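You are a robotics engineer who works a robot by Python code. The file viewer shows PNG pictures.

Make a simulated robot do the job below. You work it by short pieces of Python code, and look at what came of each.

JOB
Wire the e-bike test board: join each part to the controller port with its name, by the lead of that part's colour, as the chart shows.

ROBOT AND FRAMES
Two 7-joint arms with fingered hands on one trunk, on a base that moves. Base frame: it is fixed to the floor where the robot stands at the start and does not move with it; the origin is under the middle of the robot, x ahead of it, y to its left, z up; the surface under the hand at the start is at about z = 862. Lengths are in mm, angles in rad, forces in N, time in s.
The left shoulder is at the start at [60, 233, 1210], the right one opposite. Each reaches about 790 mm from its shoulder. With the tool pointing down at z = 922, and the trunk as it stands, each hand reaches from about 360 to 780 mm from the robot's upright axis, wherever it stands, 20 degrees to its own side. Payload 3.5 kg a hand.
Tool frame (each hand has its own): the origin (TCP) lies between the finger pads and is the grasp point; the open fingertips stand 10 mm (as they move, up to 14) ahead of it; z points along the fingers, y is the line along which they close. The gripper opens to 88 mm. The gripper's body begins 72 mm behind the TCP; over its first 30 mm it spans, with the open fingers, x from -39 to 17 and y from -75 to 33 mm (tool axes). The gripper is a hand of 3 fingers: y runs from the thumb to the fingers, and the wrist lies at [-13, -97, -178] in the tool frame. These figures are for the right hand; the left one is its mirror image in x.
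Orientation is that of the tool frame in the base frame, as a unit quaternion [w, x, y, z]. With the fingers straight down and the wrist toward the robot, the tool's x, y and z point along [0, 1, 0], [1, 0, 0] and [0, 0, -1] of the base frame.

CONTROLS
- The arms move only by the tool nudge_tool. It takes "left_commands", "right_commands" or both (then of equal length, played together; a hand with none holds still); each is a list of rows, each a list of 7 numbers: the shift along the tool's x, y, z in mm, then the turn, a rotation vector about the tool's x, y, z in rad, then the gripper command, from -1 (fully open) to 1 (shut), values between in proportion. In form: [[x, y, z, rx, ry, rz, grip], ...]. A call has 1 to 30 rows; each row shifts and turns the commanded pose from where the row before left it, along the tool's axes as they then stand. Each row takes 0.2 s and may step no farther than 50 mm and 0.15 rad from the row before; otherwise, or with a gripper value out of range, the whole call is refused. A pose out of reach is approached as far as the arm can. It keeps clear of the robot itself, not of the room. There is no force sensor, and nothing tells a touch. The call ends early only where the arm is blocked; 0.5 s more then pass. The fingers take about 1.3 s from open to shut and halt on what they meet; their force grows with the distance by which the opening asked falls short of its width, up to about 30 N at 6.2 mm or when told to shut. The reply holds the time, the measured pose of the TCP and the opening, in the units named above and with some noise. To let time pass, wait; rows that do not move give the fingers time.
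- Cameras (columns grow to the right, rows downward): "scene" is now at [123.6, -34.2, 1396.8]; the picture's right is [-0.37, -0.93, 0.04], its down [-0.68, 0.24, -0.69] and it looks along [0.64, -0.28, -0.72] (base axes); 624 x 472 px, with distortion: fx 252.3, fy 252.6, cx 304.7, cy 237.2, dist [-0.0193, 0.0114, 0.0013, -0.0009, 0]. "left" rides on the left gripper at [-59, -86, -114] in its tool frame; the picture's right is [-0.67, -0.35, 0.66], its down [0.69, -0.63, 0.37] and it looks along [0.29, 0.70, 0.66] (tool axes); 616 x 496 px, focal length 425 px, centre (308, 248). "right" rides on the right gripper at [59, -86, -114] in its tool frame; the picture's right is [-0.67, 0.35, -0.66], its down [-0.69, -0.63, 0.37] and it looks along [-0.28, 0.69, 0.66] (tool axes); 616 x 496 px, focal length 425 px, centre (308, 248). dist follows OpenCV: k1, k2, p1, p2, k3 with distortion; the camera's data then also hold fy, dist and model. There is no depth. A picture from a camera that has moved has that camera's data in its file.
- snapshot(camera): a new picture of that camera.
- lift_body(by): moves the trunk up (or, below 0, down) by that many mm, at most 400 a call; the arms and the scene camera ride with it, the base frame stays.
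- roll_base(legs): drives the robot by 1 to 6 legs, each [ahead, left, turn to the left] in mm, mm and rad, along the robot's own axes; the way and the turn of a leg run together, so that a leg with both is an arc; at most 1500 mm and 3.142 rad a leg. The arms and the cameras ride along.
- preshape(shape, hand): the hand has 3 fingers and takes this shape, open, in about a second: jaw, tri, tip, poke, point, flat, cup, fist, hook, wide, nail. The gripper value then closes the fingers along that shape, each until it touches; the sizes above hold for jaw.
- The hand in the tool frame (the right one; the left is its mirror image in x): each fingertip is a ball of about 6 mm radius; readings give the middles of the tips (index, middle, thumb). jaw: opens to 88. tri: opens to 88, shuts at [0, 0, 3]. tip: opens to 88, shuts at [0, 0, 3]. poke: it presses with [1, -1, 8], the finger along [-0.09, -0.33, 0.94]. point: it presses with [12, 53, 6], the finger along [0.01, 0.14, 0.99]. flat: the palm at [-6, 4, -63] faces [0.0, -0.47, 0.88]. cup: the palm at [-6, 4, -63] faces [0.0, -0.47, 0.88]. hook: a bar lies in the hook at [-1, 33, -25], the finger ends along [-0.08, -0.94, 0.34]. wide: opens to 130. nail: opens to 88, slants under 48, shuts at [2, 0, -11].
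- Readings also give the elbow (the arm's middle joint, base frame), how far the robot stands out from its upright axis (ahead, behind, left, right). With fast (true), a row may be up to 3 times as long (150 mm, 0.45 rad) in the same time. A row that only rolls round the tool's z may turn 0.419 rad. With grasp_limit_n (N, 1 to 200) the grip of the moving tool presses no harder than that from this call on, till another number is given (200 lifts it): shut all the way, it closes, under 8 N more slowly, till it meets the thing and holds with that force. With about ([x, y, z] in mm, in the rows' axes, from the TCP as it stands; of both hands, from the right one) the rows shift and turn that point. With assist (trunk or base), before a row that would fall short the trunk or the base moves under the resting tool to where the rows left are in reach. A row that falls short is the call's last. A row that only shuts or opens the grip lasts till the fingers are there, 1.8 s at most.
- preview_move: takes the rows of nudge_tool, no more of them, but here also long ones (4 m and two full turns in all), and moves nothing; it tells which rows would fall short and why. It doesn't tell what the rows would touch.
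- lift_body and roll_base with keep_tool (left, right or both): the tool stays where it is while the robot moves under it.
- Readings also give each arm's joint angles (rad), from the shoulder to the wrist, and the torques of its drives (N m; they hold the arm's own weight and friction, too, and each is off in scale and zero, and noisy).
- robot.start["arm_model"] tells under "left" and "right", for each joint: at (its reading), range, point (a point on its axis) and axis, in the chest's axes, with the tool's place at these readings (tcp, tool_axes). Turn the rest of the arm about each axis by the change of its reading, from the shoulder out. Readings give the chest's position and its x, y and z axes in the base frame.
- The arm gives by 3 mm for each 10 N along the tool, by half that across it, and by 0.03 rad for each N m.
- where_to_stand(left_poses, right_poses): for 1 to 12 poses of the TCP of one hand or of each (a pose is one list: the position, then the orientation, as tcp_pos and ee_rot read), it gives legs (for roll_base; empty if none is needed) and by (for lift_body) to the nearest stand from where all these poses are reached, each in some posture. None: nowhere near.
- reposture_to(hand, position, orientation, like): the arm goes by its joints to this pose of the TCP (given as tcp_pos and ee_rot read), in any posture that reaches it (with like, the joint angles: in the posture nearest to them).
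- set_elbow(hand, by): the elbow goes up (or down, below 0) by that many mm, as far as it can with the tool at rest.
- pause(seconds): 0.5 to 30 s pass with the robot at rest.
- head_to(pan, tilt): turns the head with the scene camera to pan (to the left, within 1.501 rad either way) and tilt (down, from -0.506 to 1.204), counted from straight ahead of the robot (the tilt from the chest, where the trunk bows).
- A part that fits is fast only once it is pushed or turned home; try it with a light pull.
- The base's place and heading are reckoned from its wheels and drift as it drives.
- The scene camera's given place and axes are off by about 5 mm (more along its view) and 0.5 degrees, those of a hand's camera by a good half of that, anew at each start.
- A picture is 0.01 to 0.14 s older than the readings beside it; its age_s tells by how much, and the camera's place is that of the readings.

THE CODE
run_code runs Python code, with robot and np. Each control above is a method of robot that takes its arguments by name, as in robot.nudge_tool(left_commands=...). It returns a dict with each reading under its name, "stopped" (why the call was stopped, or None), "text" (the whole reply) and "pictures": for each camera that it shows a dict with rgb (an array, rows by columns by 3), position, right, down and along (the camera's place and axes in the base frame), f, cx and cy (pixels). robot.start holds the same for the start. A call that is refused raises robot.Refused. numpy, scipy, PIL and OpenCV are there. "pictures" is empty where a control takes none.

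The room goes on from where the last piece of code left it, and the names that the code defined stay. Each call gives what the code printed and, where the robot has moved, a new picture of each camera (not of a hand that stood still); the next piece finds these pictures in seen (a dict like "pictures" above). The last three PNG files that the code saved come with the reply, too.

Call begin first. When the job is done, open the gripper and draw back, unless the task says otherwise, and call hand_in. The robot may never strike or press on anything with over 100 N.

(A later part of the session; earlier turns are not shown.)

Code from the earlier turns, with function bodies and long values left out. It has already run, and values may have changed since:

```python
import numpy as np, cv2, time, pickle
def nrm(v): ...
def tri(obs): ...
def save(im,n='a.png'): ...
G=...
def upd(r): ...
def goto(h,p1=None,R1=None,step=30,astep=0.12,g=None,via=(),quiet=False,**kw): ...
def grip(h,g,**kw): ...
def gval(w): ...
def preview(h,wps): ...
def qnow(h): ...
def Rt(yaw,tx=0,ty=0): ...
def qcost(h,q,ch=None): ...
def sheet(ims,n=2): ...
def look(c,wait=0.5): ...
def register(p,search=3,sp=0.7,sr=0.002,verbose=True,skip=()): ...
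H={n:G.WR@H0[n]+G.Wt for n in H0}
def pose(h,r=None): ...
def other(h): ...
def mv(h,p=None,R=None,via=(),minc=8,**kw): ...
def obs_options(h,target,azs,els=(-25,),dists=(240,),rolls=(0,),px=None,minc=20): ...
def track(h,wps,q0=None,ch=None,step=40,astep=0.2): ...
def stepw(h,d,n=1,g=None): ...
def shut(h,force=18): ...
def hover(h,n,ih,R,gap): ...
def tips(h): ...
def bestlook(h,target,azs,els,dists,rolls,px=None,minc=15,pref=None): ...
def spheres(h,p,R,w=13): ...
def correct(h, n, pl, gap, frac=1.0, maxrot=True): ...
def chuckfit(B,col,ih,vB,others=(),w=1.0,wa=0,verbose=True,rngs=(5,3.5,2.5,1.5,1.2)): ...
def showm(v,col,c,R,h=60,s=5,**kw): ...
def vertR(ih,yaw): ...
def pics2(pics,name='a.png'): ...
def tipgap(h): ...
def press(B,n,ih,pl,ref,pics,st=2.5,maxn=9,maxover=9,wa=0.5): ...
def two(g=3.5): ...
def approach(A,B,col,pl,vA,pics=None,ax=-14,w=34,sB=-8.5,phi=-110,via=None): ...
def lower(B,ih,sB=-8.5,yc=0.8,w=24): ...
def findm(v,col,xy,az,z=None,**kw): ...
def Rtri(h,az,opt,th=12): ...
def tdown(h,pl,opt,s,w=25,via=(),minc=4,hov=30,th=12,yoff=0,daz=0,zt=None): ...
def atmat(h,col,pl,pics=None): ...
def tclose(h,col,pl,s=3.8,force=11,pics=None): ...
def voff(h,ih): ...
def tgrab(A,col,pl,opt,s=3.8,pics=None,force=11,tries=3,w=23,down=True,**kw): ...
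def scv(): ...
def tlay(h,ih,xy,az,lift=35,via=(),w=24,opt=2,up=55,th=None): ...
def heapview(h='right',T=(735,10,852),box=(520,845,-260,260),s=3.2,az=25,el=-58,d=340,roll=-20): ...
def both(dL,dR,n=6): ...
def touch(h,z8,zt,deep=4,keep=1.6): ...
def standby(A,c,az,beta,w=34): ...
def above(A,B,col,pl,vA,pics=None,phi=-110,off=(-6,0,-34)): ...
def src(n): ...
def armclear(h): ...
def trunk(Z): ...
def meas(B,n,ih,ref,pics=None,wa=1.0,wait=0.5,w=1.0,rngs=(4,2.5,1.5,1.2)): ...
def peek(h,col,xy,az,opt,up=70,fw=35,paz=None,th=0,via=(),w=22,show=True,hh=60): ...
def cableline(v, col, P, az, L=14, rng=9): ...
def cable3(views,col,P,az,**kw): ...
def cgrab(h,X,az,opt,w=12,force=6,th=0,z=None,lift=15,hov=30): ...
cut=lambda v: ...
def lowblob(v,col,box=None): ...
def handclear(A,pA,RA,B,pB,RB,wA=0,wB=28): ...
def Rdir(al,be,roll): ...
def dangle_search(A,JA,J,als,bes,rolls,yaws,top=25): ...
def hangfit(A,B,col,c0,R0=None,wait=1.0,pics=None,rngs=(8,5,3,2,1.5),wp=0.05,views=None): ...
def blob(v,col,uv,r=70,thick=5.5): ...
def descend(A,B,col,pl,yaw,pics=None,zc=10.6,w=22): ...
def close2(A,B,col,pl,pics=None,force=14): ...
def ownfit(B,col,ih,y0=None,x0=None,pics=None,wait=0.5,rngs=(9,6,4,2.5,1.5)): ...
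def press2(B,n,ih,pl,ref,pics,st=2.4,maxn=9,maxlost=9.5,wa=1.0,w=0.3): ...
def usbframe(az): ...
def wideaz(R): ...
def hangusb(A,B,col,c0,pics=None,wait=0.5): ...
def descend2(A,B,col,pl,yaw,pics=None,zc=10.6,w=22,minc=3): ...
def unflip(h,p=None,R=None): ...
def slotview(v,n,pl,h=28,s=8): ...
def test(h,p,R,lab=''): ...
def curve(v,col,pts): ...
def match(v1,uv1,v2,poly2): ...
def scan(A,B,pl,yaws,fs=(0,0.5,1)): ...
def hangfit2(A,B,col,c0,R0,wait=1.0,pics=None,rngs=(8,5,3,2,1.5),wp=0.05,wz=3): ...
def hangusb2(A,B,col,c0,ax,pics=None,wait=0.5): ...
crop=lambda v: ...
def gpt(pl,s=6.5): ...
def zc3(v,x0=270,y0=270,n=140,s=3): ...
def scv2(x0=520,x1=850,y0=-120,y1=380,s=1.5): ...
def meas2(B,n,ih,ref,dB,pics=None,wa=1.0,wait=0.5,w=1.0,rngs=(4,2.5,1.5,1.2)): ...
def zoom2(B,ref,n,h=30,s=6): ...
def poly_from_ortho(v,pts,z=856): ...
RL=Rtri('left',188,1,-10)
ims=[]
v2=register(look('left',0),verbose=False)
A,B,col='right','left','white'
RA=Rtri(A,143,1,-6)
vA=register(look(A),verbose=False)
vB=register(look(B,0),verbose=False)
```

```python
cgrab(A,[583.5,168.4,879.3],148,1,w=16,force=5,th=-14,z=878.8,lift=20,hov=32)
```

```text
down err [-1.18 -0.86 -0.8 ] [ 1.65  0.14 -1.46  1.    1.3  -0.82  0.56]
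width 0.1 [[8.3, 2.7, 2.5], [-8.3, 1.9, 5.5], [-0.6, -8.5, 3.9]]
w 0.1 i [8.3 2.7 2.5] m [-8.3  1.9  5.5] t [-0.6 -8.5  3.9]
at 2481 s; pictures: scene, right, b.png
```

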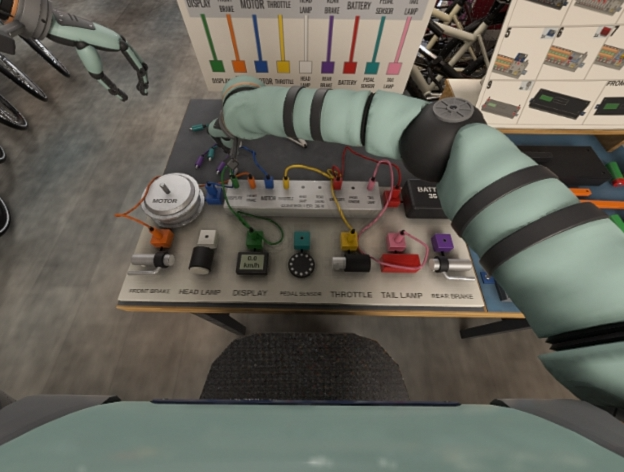

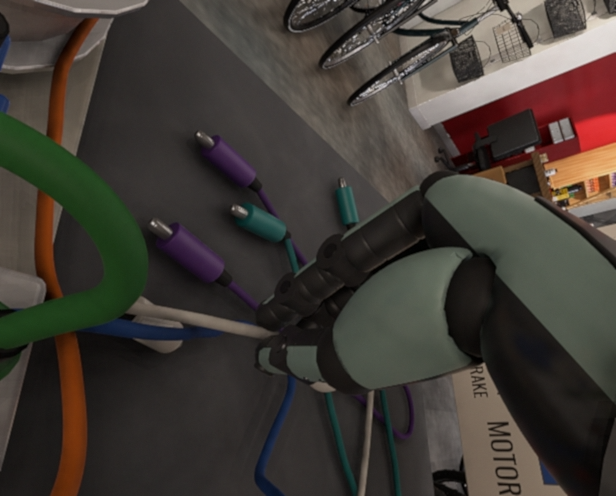

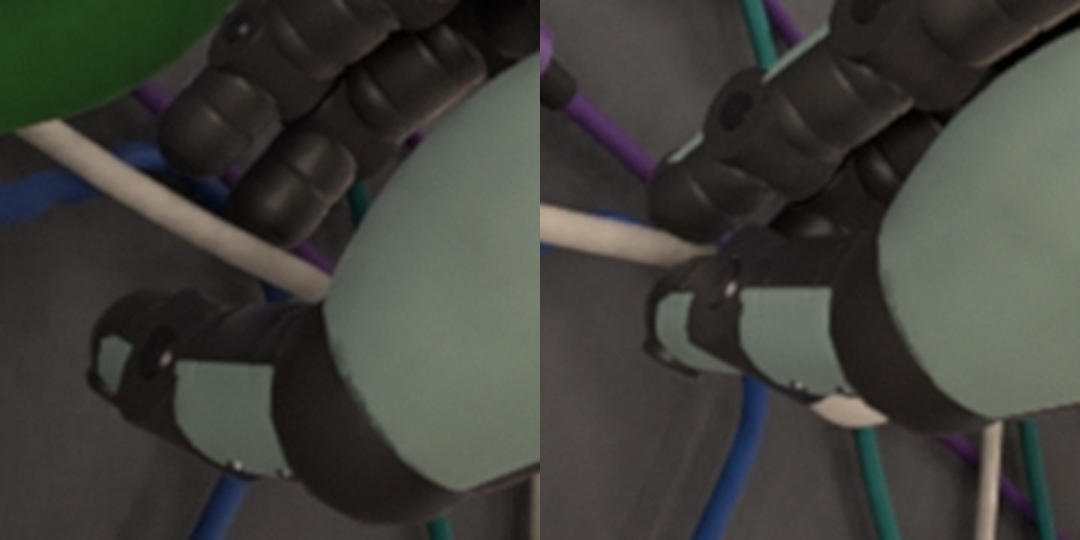

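```python
p,R=pose(A); goto(A,p+[0,8,25],R,step=6,quiet=True); mv(A,[570,150,990],R,step=10,quiet=True); print(tips(A)); im1=look(A)['rgb']
mv(A,[555,80,1025],Rdir(75,45,40),step=10,astep=0.06); trunk(1178)
grip(B,gval(32)); Jg=pose(A)[0]+[-10,45,-25]; mv(B,Jg+[-12,45,45],Rt(-8),minc=5)
vA=register(look(A,1.5),verbose=False); vB=register(look(B,0),verbose=False); save(im1,'a.png')
```

```text
w 0.1 i [8.3 2.7 2.5] m [-8.3  1.9  5.5] t [ 0.8 -8.8  4.3]
right at [ 554.13   79.79 1025.4 ] err [-0.87 -0.21  0.4 ] ang 0.009 w 0.1
   q [ 1.23  0.65 -0.96  1.79  0.72 -0.67  1.38] clr (95.9, 'ttip', 'rel_c_green')
trunk [   5.  -10. 1177.] (270.1, 'arm12', 'axle') (109.7, 'arm10', 'rel_s_pink')
left at [ 530.54  168.28 1044.  ] err [ 1.37 -1.03 -0.2 ] ang 0.010 w 29.3
   q [ 1.5   1.19 -1.21  1.97  1.53 -1.42  1.48] clr (58.3, 'itip', 'right_itip')
at 2495 s; pictures: scene, right, left, a.png
```

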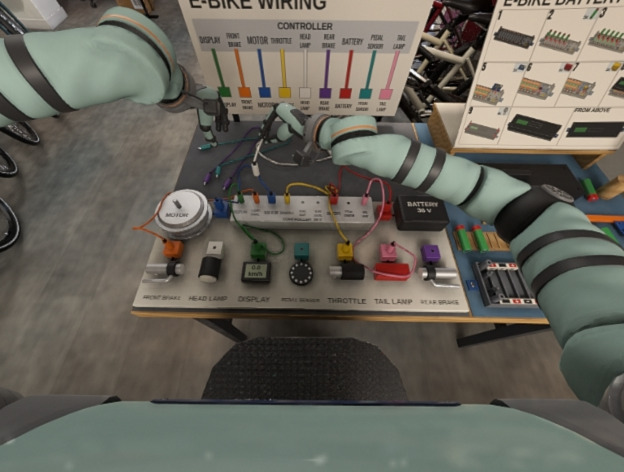

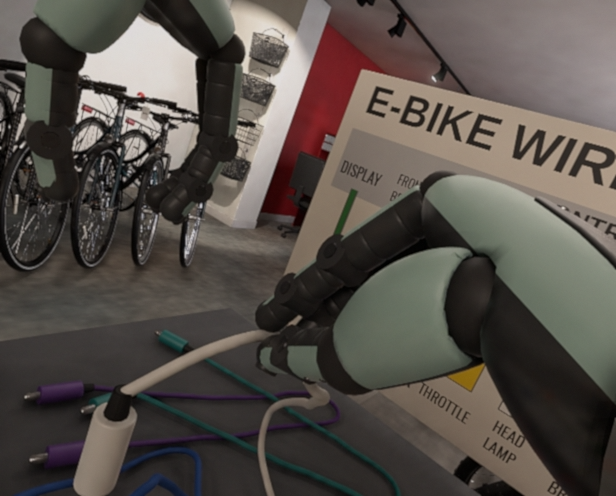

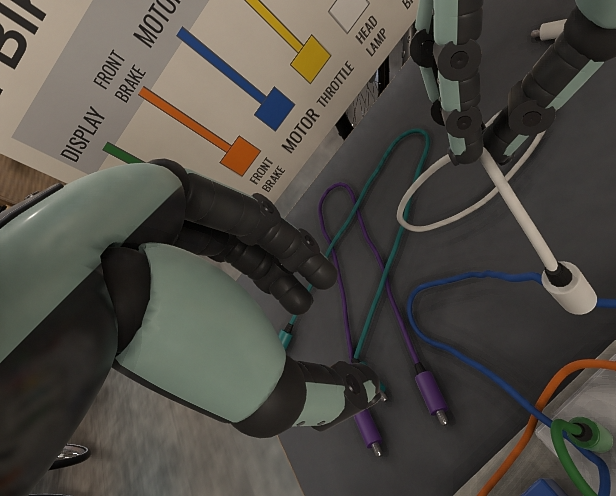

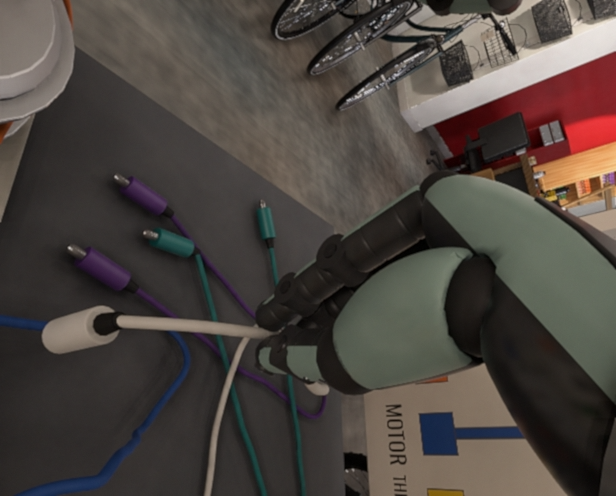

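```python
J,e=tri([(vB,np.array([556,268.])),(vA,np.array([123,390.]))]); print(J,e,pose(A)[0]); pics=[]
ih,pl=hangfit(A,B,col,J-[0,0,23],pics=pics); save(sheet(pics),'a.png'); scan(A,B,pl,(-45,-30,-15,0,15,30,45),fs=(0,)); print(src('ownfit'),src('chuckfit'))
```

```text
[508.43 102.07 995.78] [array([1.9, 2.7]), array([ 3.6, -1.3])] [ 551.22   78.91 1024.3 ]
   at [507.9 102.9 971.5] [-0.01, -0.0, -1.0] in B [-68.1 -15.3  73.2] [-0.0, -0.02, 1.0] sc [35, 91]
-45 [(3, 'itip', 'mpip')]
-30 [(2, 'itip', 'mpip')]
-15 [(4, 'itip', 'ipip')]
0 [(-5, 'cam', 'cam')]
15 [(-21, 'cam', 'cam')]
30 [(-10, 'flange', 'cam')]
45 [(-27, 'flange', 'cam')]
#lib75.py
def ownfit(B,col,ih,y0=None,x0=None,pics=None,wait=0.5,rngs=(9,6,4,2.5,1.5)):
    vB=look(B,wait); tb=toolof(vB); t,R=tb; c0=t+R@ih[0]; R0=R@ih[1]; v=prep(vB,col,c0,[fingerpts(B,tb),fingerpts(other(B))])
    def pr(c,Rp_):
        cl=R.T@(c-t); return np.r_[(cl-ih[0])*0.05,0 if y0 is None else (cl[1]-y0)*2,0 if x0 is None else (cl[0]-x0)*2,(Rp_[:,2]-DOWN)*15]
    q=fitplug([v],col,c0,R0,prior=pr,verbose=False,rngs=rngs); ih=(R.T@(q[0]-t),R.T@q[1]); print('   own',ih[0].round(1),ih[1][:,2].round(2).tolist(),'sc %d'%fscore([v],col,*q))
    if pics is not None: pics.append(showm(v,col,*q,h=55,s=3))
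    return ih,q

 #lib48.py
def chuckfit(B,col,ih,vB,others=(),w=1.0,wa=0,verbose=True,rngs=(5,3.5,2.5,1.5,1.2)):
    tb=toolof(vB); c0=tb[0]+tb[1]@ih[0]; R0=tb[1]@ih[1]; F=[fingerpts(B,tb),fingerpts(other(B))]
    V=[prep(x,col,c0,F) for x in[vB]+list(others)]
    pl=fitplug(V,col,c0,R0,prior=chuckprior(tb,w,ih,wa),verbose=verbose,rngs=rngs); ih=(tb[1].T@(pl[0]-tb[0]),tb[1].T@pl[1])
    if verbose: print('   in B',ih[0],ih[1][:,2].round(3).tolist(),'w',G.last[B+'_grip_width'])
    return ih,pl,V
at 2496 s; pictures: scene, a.png
```

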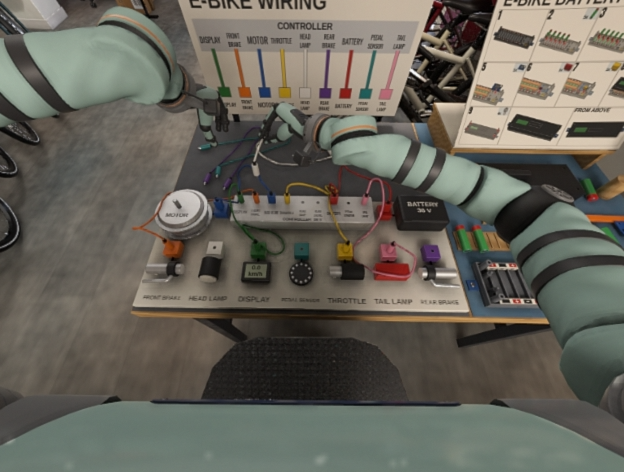

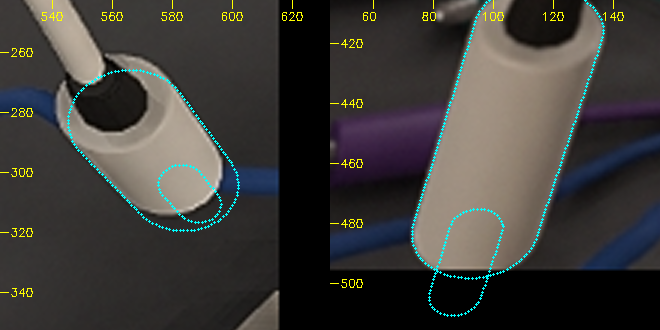

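```python
lib='''
def droopJ(RA,tA,L,el0,ch0):
    t=RA@tA; el=np.degrees(np.arcsin(t[2])); ch=np.radians(ch0+(el-el0)*0.8); return L*(np.cos(ch)*nrm(np.r_[t[:2],0])+np.sin(ch)*np.array([0,0,1.]))
def stubpts(pA,J): return np.array([J+(pA-J)*t+[0,0,20*t*(1-t)] for t in np.linspace(0.1,0.85,7)])
def dsearch(A,pA,J,als,bes,rolls,yaws,P0,top=16,tA=None):
    B=other(A); RA0=pose(A)[1]; s=J-pA; L=np.linalg.norm(s); ch0=np.degrees(np.arcsin(s[2]/L)); el0=min(ch0+48,60)
    if tA is None: tA=RA0.T@(np.cos(np.radians(el0))*nrm(np.r_[s[:2],0])+np.sin(np.radians(el0))*np.array([0,0,1.]))
    el0=np.degrees(np.arcsin((RA0@tA)[2])); print('tA',tA.round(2),'L %.0f'%L); out=[]; P0=np.array(P0,float)
    for al in als:
      for be in bes:
        for ro in rolls:
            RA=Rdir(al,be,ro); Jn=P0+droopJ(RA,tA,L,el0,ch0); st=stubpts(P0,Jn); best=None
            for yaw in yaws:
                RB=Rt(yaw); pB=Jn-[0,0,12.7]; c=min(handclear(A,P0,RA,B,pB+[0,0,d],RB,wB=24)[0] for d in(0,25))
                X_,r_,n_=spheres(B,pB,RB,12); cs=(np.linalg.norm(X_[:,None]-st[None],axis=2)-r_[:,None]-2.3).min(); sc=min(c,14)+min(cs,3)*2
                if best is None or sc>best[0]: best=(sc,yaw,c,cs)
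            if best[2]<5: continue
            t=track(A,[(P0,RA)])
            if not t: continue
            qc=qcost(A,t[-1]); out.append((round(best[0]-qc*6,1),al,be,ro,best[1],round(best[2]),round(best[3],1),round(qc,2),(Jn-P0).round().tolist()))
    out.sort(reverse=True)
    for o in out[:top]: print(*o)
    return out
'''
open('lib81.py','w').write(lib); exec(lib)
o=dsearch(A,pose(A)[0],J,(60,80,100),(15,30,45,60),(20,45,70,95,120),range(-75,46,15),[550,70,1030])
```

```text
tA [ 0.95 -0.31 -0.06] L 56
20.0 100 60 120 -30 17 6.3 0.0 [4.0, 53.0, -18.0]
20.0 100 45 120 -30 22 5.6 0.0 [8.0, 56.0, -7.0]
20.0 100 30 120 -45 19 3.2 0.0 [15.0, 54.0, 4.0]
19.1 100 15 120 -60 22 4.1 0.15 [33.0, 44.0, 14.0]
19.1 80 45 95 -30 15 2.6 0.0 [-9.0, 55.0, -7.0]
18.1 100 30 45 -75 13 8.1 0.09 [-51.0, 1.0, -23.0]
17.4 80 30 45 45 12 7.5 0.09 [-48.0, 18.0, -23.0]
16.7 100 45 95 -15 13 1.8 0.0 [-27.0, 49.0, -7.0]
16.7 100 45 20 -75 11 9.7 0.0 [-42.0, -8.0, -37.0]
16.6 100 45 45 -75 13 7.8 0.39 [-50.0, 6.0, -26.0]
16.3 80 30 95 -15 23 2.6 0.48 [-17.0, 54.0, 4.0]
16.1 100 30 20 -75 11 9.8 0.12 [-41.0, -9.0, -38.0]
16.0 80 45 120 -60 17 3.7 0.67 [26.0, 50.0, -7.0]
15.5 80 30 120 -60 21 4.2 0.75 [33.0, 46.0, 4.0]
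15.4 100 60 95 -15 9 4.1 0.0 [-23.0, 48.0, -18.0]
15.4 100 15 70 -75 16 6.3 0.76 [-56.0, 3.0, -4.0]
at 2496 s; pictures: none, as the robot has not moved
```

```python
mv(B,[550,215,1060],Rt(-30),quiet=True)
mv(A,[550,70,1030],Rdir(100,50,118),step=10,astep=0.06)
mv(B,[555,175,1050],Rt(-30),quiet=True)
vA=register(look(A,1.5),verbose=False); vB=register(look(B,0),verbose=False); print(tips(A))
```

```text
right at [ 550.75   70.17 1030.  ] err [0.75 0.17 0.  ] ang 0.011 w 0.1
   q [ 1.35  0.48 -0.92  1.54  1.39 -1.5   2.2 ] clr (100.7, 'tdip', 'rel_c_blue')
w 0.1 i [8.3 2.7 2.5] m [-8.3  1.9  5.5] t [-1.4 -7.5  4.1]
at 2505 s; pictures: scene, right, left
```

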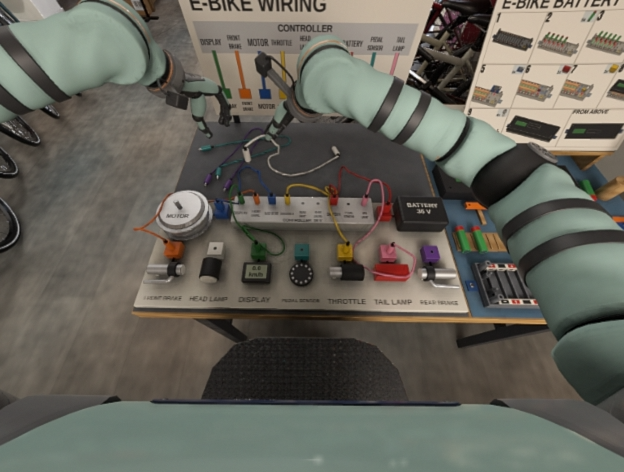

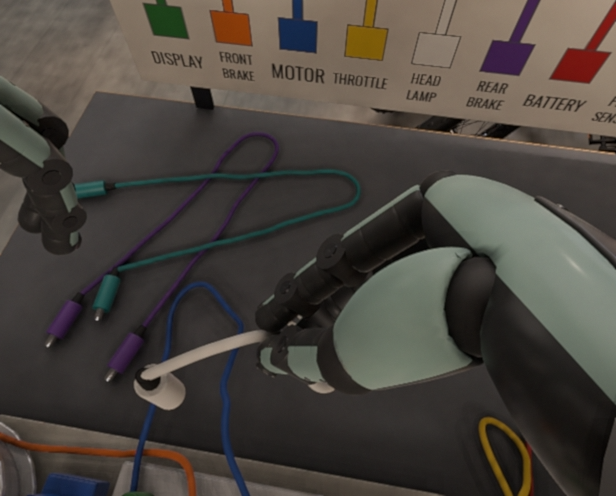

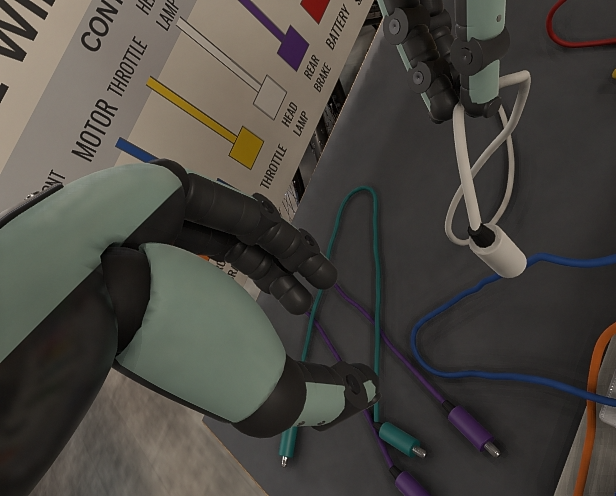

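```python
J,e=tri([(vB,np.array([477,229.])),(vA,np.array([144,377.]))]); print(J,e,pose(A)[0]); pics=[]
ih,pl=hangfit(A,B,col,J-[0,0,23],pics=pics); save(sheet(pics),'a.png'); scan(A,B,pl,(-60,-45,-30,-15,0,15),fs=(0,))
```

```text
[ 529.05  120.27 1019.84] [array([ 0., -0.]), array([-0., -0.])] [ 550.74   70.27 1030.5 ]
   at [529.5 120.3 997. ] [0.0, 0.0, -1.0] in B [-59.7   7.3  50.9] [0.0, 0.0, 1.0] sc [89, 74]
-60 [(6, 'ttip', 'ipip')]
-45 [(7, 'ttip', 'ipip')]
-30 [(9, 'itip', 'ipip')]
-15 [(14, 'itip', 'ipip')]
0 [(19, 'cam', 'flange')]
15 [(-1, 'flange', 'cam')]
at 2506 s; pictures: scene, a.png
```

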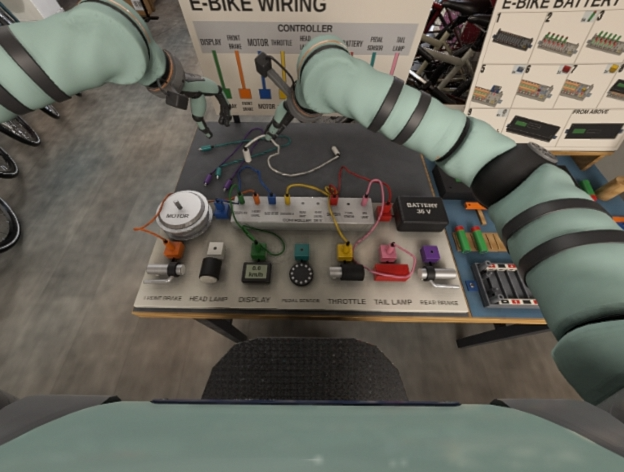

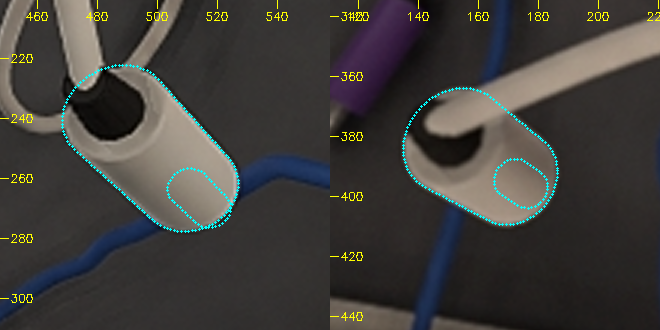

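```python
pics=[]; mv(B,pl[0]+[-5,28,40],Rt(-3),quiet=True,minc=5); ih,pl=descend(A,B,col,pl,-3,pics); pics2(pics)
```

```text
hand clearance (np.float64(20.659700901948188), 'itip', 'ipip') stub dir in B [-0.9   0.43  0.  ]
   at [529.5 118.  997.8] [0.01, 0.03, -1.0] in B [-2.4  0.8 36.2] [0.02, 0.01, 1.0] sc [67, 78]
   at [529.8 117.9 995.8] [0.01, 0.02, -1.0] in B [ 0.6  2.4 12.5] [0.01, 0.01, 1.0] sc [67, 72]
   at [529.4 116.7 996.1] [0.05, 0.05, -1.0] in B [-1.2  0.4 10.4] [0.05, 0.05, 1.0] sc [71, 37]
   at [530.1 118.4 993.3] [0.0, 0.01, -1.0] in B [ 0.4  1.7 13.5] [0.01, 0.01, 1.0] sc [61, 75]
at 2516 s; pictures: scene, left, a.png
```

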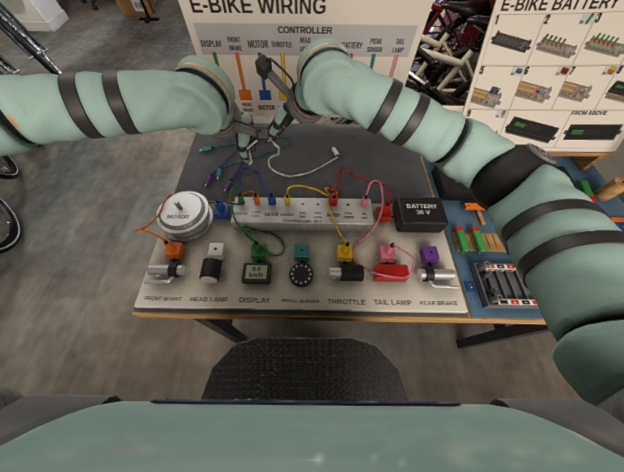

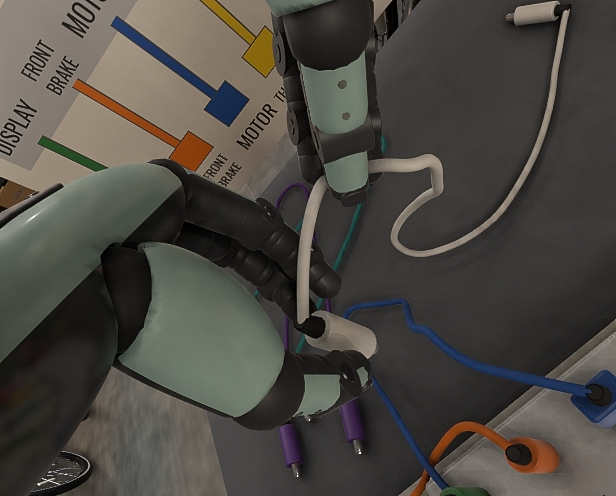

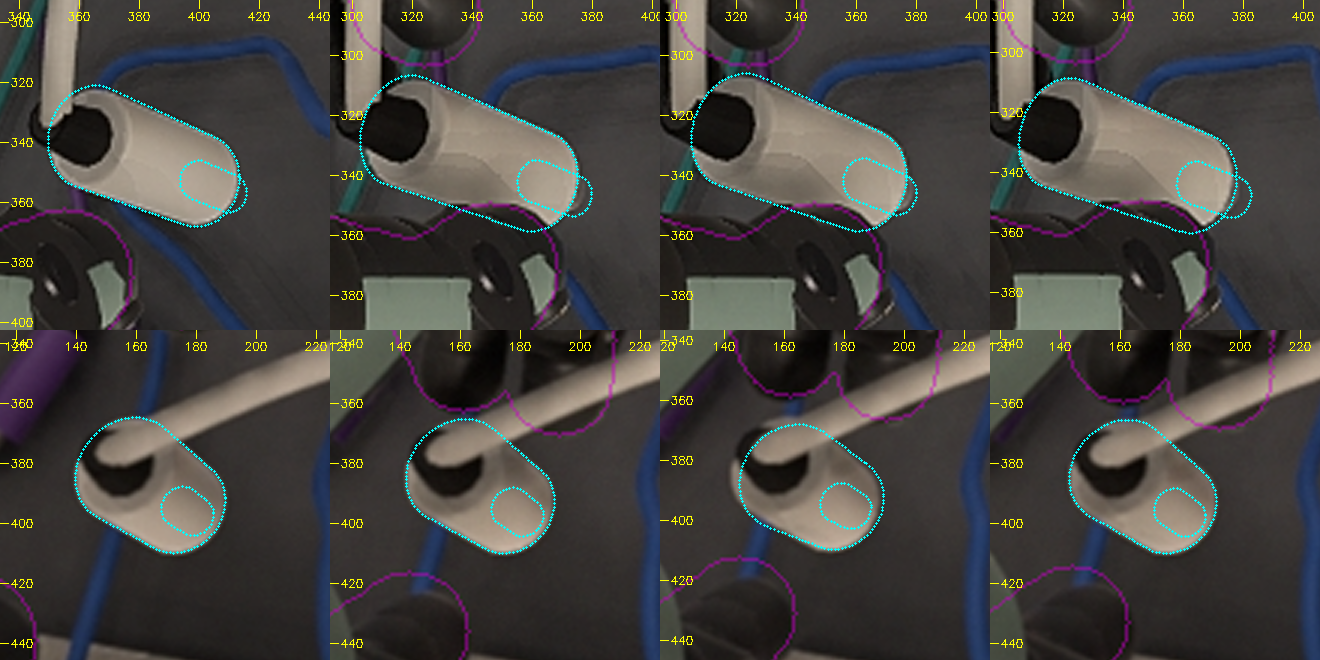

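```python
pics=[]; ih0=(np.array([0,0.8,10.6]),ih[1])
a=[ownfit(B,col,ih0,pics=pics)[0][0] for k in range(2)]+[hangfit(A,B,col,*pl,pics=pics,wp=0.2,rngs=(6,4,2.5,1.5),wait=0.5)[0][0]]; print(np.mean(a,0)); save(sheet(pics),'a.png')
```

```text
own [ 1.   2.2 13.7] [0.01, 0.02, 1.0] sc 86
   own [ 1.1  2.2 13.9] [0.01, 0.02, 1.0] sc 86
   at [529.9 117.2 995.6] [0.0, 0.02, -1.0] in B [-0.5 -0.  10. ] [0.02, 0.01, 1.0] sc [62, 78]
[ 0.54  1.48 12.53]
at 2517 s; pictures: scene, a.png
```

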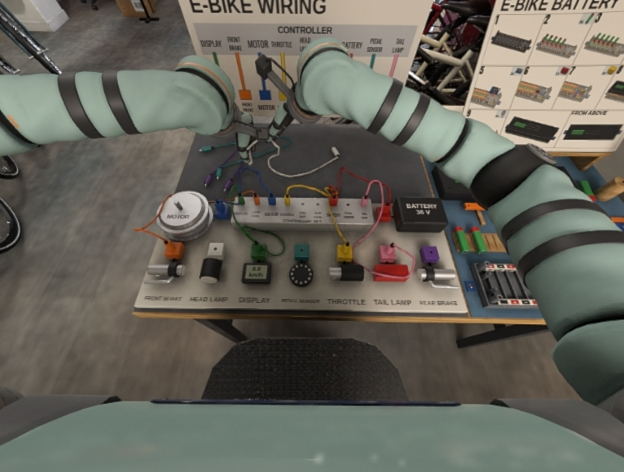

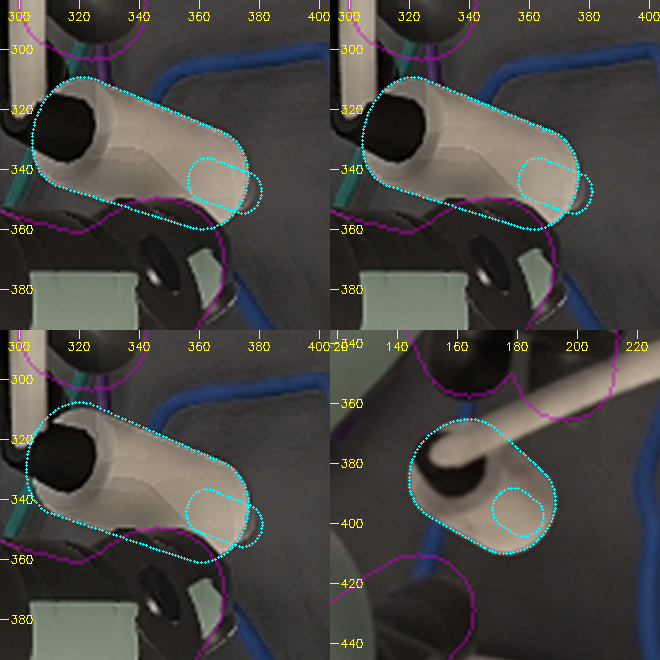

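```python
stepw(B,pose(B)[1]@[0.3,0.3,1.6],1); shut(B,13); print(tips(B),tipgap(B)); pics=[]
vB=register(look(B,0),verbose=False); ihB,pl,V=chuckfit(B,col,(np.array([0,0.8,10.6]),ih[1]),vB,[],w=1,wa=0.3); save(sheet([showm(V[0],col,*pl,h=55,s=4),cv2.resize(zc3(look(A,0),90,320,150),(440,440))]),'a.png')
```

```text
width 5.7 [[-7.2, 6.0, 2.7], [7.4, 7.8, 2.7], [-0.9, -10.6, 2.3]]
w 5.7 i [-7.2  6.   2.7] m [7.4 7.8 2.7] t [ -0.9 -10.6   2.3] (np.float64(17.5), np.float64(-1.8499999999999996))
white c [529.82 117.62 990.52] axis [-0.077, 0.014, -0.997] az 169.9 n [(50, 135)] mad 0.08 
   in B [-0.3   0.3  13.21] [0.006, -0.073, 0.997] w 5.7
at 2520 s; pictures: scene, left, a.png
```

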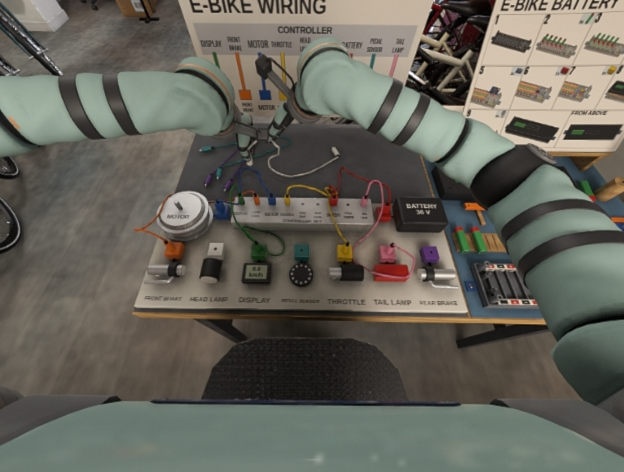

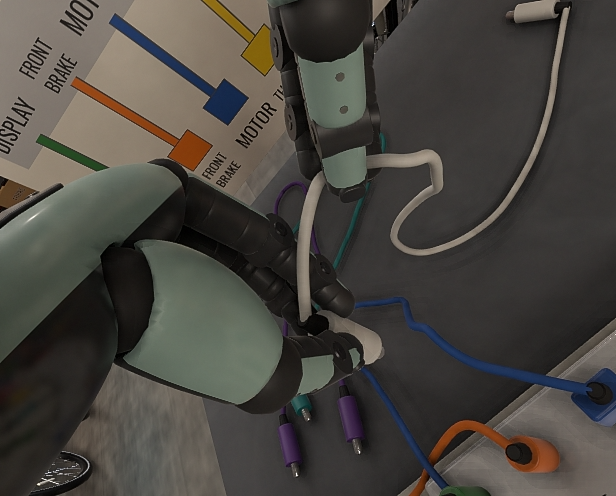

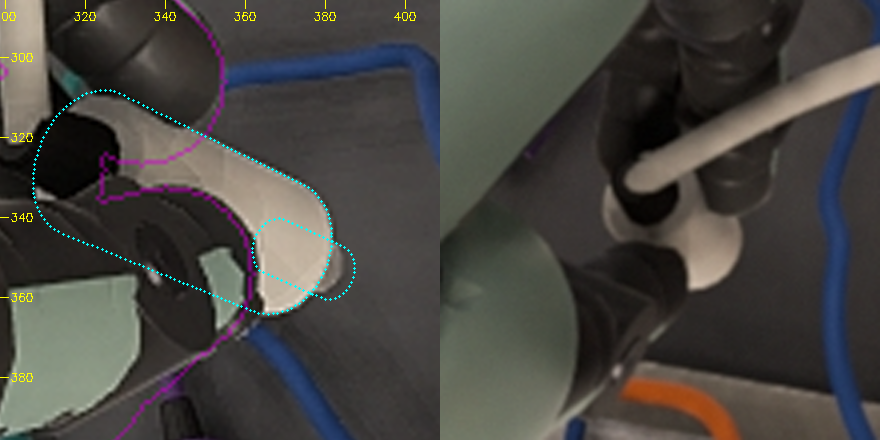

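```python
grip(A,gval(20)); p,R=pose(A); goto(A,p-R[:,2]*45,R,step=8,quiet=True); mv(A,[520,-120,1120],Rt(30),quiet=True)
ihB=(np.array([-0.2,-0.6,12.2]),ihB[1]); n='s_white'
for yaw in (-65,-50,-35):
    R=vertR(ihB,yaw); test(B,hover(B,n,ihB,R,-9),R,yaw)
R=vertR(ihB,-50); ph=hover(B,n,ihB,R,20)
mv(B,ph,R,via=[([480,170,1040],Rt(-25)),([385,190,1010],R)],minc=2,step=12,astep=0.09); print(tips(B),tipgap(B))
```

```text
-65 left [363. 191. 910.] (np.float64(1.83), array([ 0.96,  1.5 , -1.23,  2.27,  1.62, -0.58, -0.06]), [(11.1, 'ttip', 'parts')])
-50 left [363. 191. 910.] (np.float64(1.86), array([ 0.93,  1.52, -1.23,  2.37,  1.11, -0.63,  0.63]), [(9.6, 'ttip', 'parts')])
-35 left [363. 191. 910.] (np.float64(1.9), array([ 0.21,  0.99, -0.32,  2.42,  1.21, -1.41,  0.75]), [(8.6, 'ttip', 'parts')])
left at [363.23 192.86 936.9 ] err [ 0.39  2.07 -1.62] ang 0.011 w 5.7
   q [ 0.94  1.58 -1.16  2.41  1.26 -0.64  0.56] clr (37.8, 'ttip', 'parts')
w 5.7 i [-7.2  6.   2.7] m [7.4 7.8 2.7] t [-1.2 -9.4  2.5] (np.float64(16.3), np.float64(-1.25))
at 2531 s; pictures: scene, right, left
```

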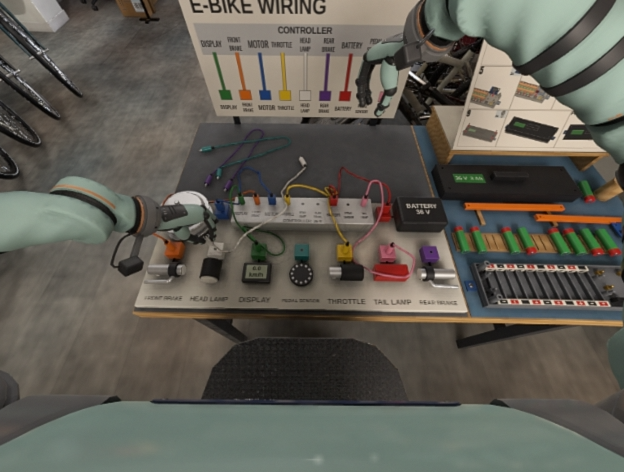

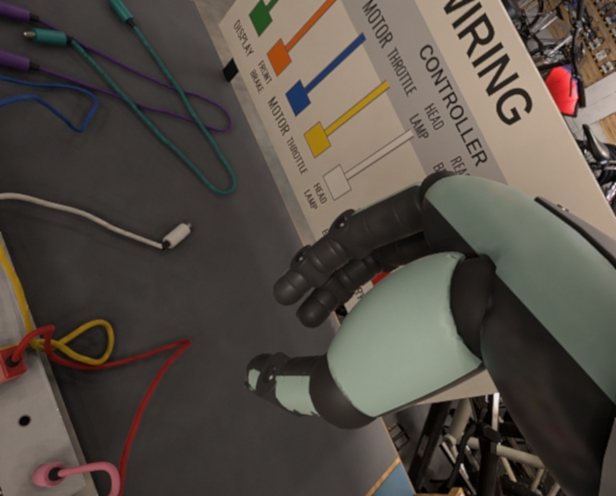

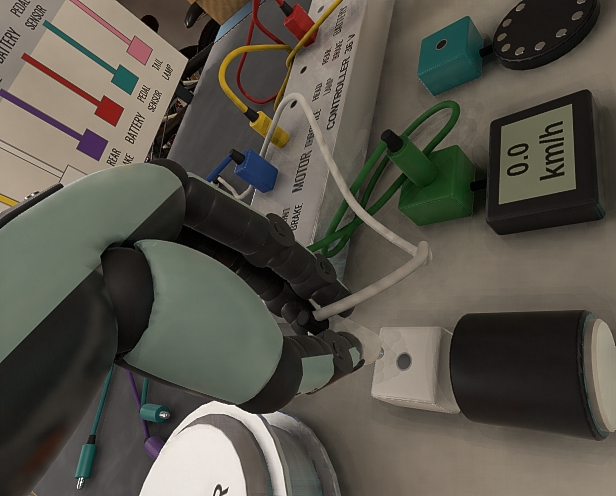

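```python
print([j['range'] for j in robot.start['arm_model']['left']['joints']] if 'joints' in robot.start['arm_model']['left'] else robot.start['arm_model']['left'].keys())
trunk(1215); print(qnow(B),pose(B)[0])
o=obs_options(A,H[n]+[0,0,8],[65,75,105,115,125],[-28,-36],[240,270],[-60,-40,-20],(146,200),15)
o.sort(key=lambda c:c[0])
for c in o[:30]: print(round(c[0],2),c[1:5],end='; ')
```

```text
dict_keys(['at', 'range', 'point', 'axis', 'slides', 'tcp', 'tool_axes'])
trunk [  -5.  -11. 1211.] (145.2, 'arm13', 'rel_s_orange') (234.1, 'arm11', 'stand')
[ 0.9   1.5  -1.23  2.34  1.16 -0.6   0.56] [362.72 192.89 936.6 ]
0.0 (75, -28, 240, -60); 0.0 (75, -36, 240, -60); 0.0 (75, -36, 240, -40); 0.0 (105, -28, 240, -60); 0.0 (105, -28, 270, -60); 0.0 (105, -28, 270, -40); 0.0 (105, -36, 240, -60); 0.0 (105, -36, 240, -40); 0.0 (105, -36, 240, -20); 0.0 (105, -36, 270, -60); 0.0 (105, -36, 270, -40); 0.02 (105, -28, 240, -40); 0.08 (75, -36, 270, -40); 0.14 (75, -36, 270, -60); 0.16 (115, -36, 270, -60); 0.16 (75, -36, 240, -20); 0.17 (75, -36, 270, -20); 0.19 (115, -28, 270, -60); 0.23 (65, -36, 240, -40); 0.23 (65, -36, 240, -60); 0.25 (75, -28, 270, -60); 0.27 (75, -28, 240, -40); 0.32 (115, -36, 240, -60); 0.38 (75, -28, 270, -40); 0.38 (115, -36, 270, -40); 0.43 (115, -28, 240, -60); 0.52 (65, -28, 240, -60); 0.53 (75, -28, 270, -20); 0.54 (65, -36, 270, -40); 0.55 (65, -36, 270, -60);
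at 2532 s; pictures: scene
```

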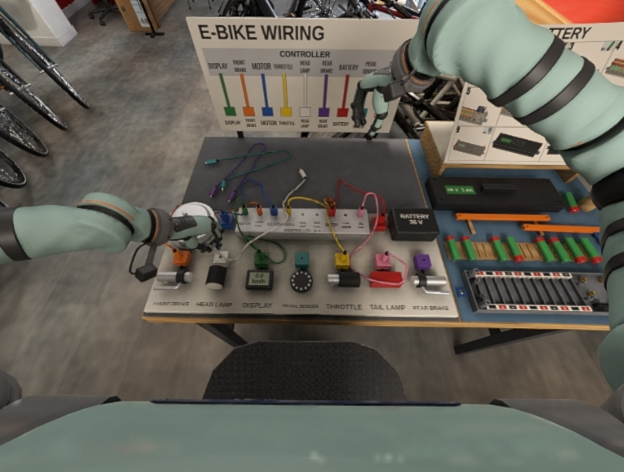

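```python
ref=bestlook(A,H[n]+[0,0,8],[77],[-28],[235],[-60]); pics=[]
ihB,pl,e=meas(B,n,ihB,ref,pics,wa=0.3,w=0.5,rngs=(6,4,2.5,1.5)); save(sheet([showm(x,col,*pl,h=50,s=6,extra=[H[n]]) for x in G.V]),'a.png')
```

```text
view (77, -28, 235, -60) [ 0.85  0.46 -0.98  1.86  1.11 -0.8  -0.06]
right reg 1 rms 0.01 d [ 0.32 -0.42  0.09] [0.72 0.63 0.34]
tip-hole [-0.   2.4 18.4] gap 26.9 lean [ 1.7 -0.7]  ih [-0.5  0.1 13.2] z 937.4 w 5.7
at 2535 s; pictures: scene, right, a.png
```

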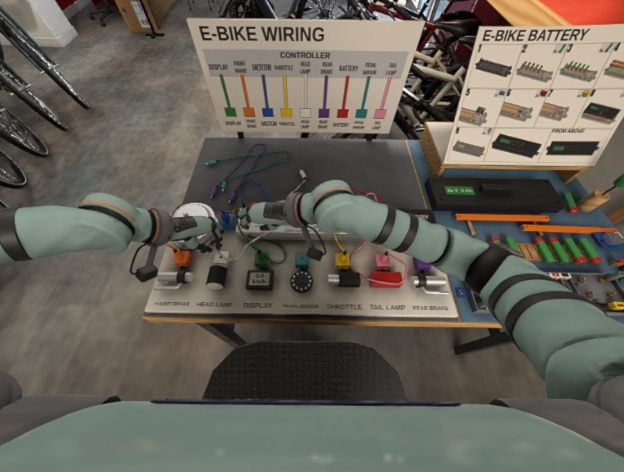

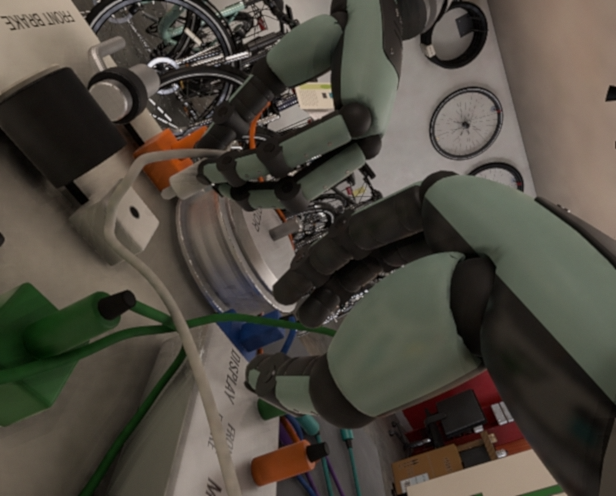

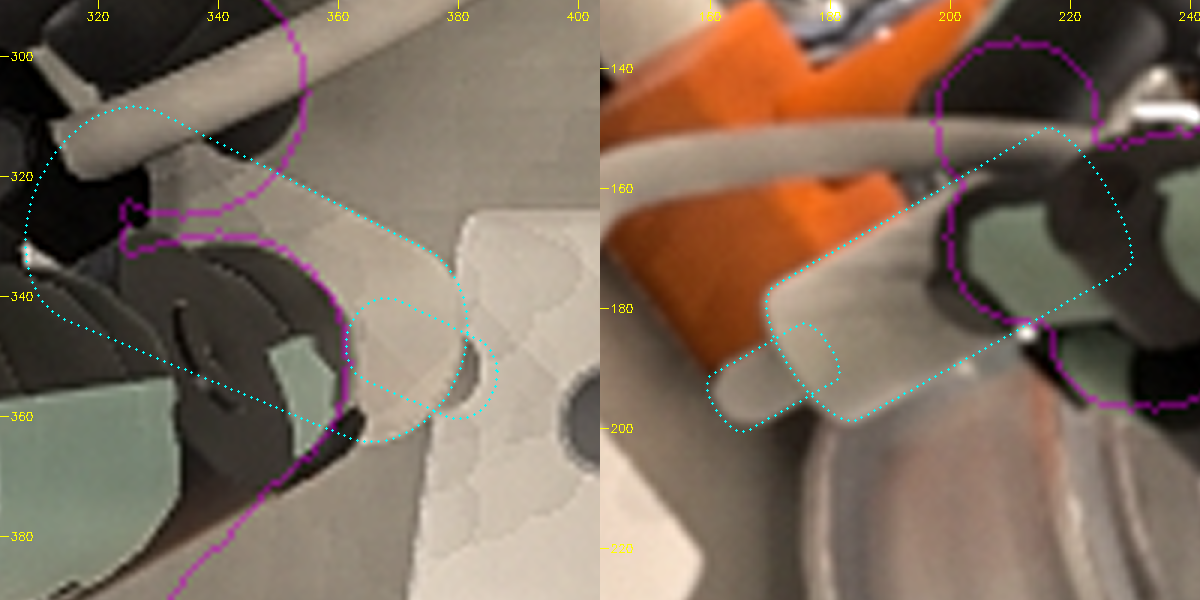

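```python
pics=[]; correct(B,n,pl,7,frac=0.6); ihB,pl,e=meas(B,n,ihB,ref,pics,wa=2,w=0.5,rngs=(3,2,1.5))
stepw(B,[-e[0],-e[1],2.0-e[2]],2); ihB,pl,e=meas(B,n,ihB,ref,pics,wa=3,w=0.5,rngs=(2.5,1.5,1.2)); pics2(pics); save(sheet(zoom2(B,ref,n,h=30,s=8)),'b.png')
```

```text
tip-hole [-1.1 -1.3  7.3] gap 15.8 lean [ 0.7 -0.7]  ih [-1.1 -0.7 11.6] z 927.0 w 5.7
tip-hole [0.4 0.5 2.6] gap 11.1 lean [ 0.9 -0.7]  ih [-1.2 -0.7 11.6] z 920.8 w 5.7
at 2538 s; pictures: scene, left, a.png, b.png
```

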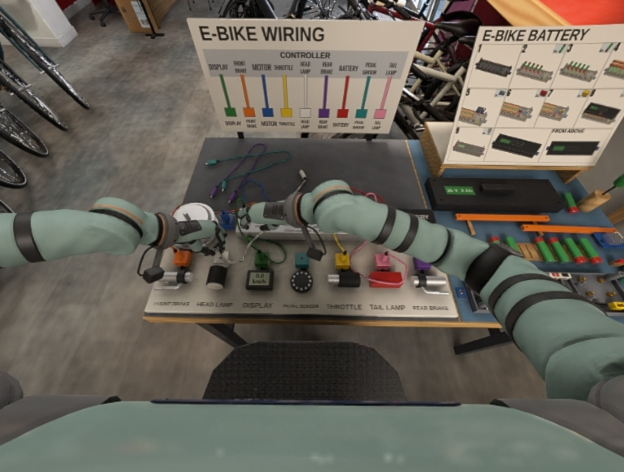

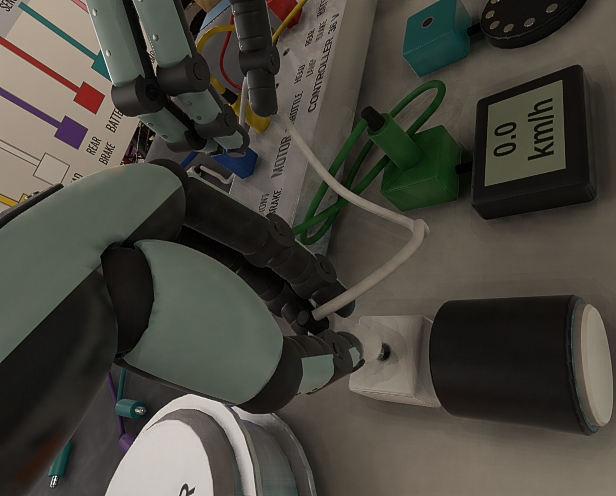

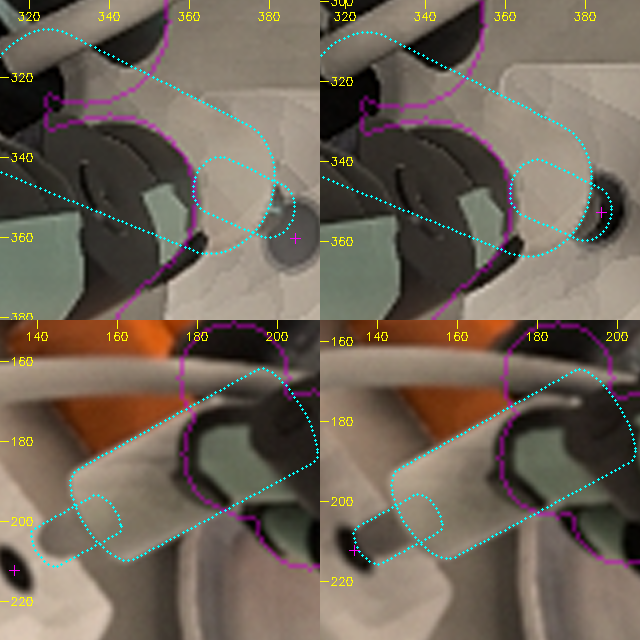

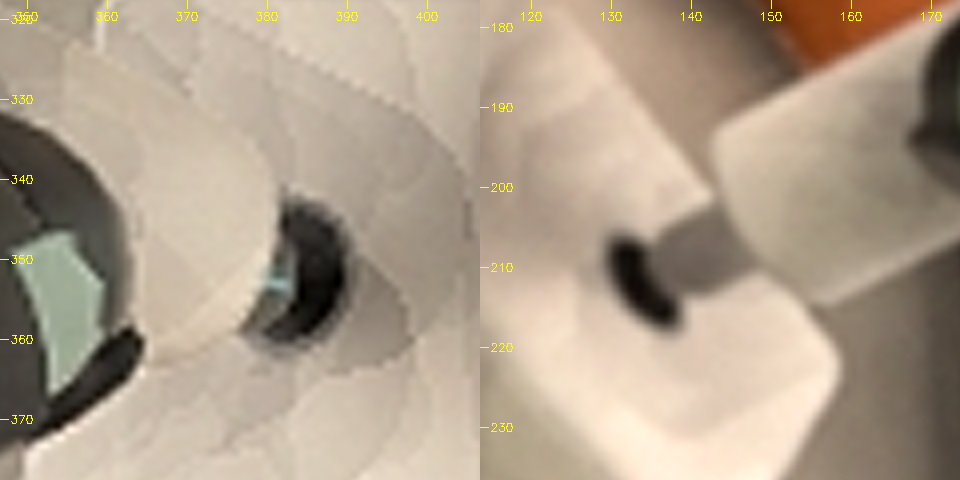

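```python
pics=[]; ihB,pl=press2(B,n,ihB,pl,ref,pics,wa=2.5,w=0.4,maxn=8,maxlost=8.5); pics2(pics); print(tips(B))
```

```text
tip-hole [0.3 0.6 0.4] gap 8.9 lean [ 0.8 -0.8]  ih [-1.1  0.  12.5] z 917.9 w 5.7
      over -0.5 lost 0.2 gap 16.3
tip-hole [ 0.6  0.2 -1.6] gap 6.9 lean [ 1.  -0.8]  ih [-0.9  0.1 12.4] z 916.7 w 4.2
      over 0.7 lost 0.6 gap 16.3
tip-hole [ 0.7  0.5 -2.9] gap 5.6 lean [ 1.1 -0.9]  ih [-0.8  0.3 12.8] z 916.0 w 4.2
      over 2.4 lost 1.7 gap 16.3
tip-hole [ 0.8 -0.  -4.4] gap 4.1 lean [ 0.8 -0.5]  ih [-0.4  0.1 12.2] z 913.4 w 4.3
      over 2.2 lost 2.7 gap 15.9
tip-hole [ 0.7 -0.3 -6.3] gap 2.2 lean [ 1.1 -0.4]  ih [-0.5 -0.1 11.7] z 911.7 w 4.3
      over 2.9 lost 3.1 gap 15.9
tip-hole [ 0.7 -0.2 -9. ] gap -0.5 lean [ 0.9 -0.2]  ih [-0.4 -0.1 11.7] z 909.4 w 4.3
      over 3.0 lost 2.8 gap 15.9
w 4.3 i [-7.2  6.   2.7] m [7.6 7.1 3. ] t [-1.2 -9.4  2.5]
at 2546 s; pictures: scene, left, a.png
```

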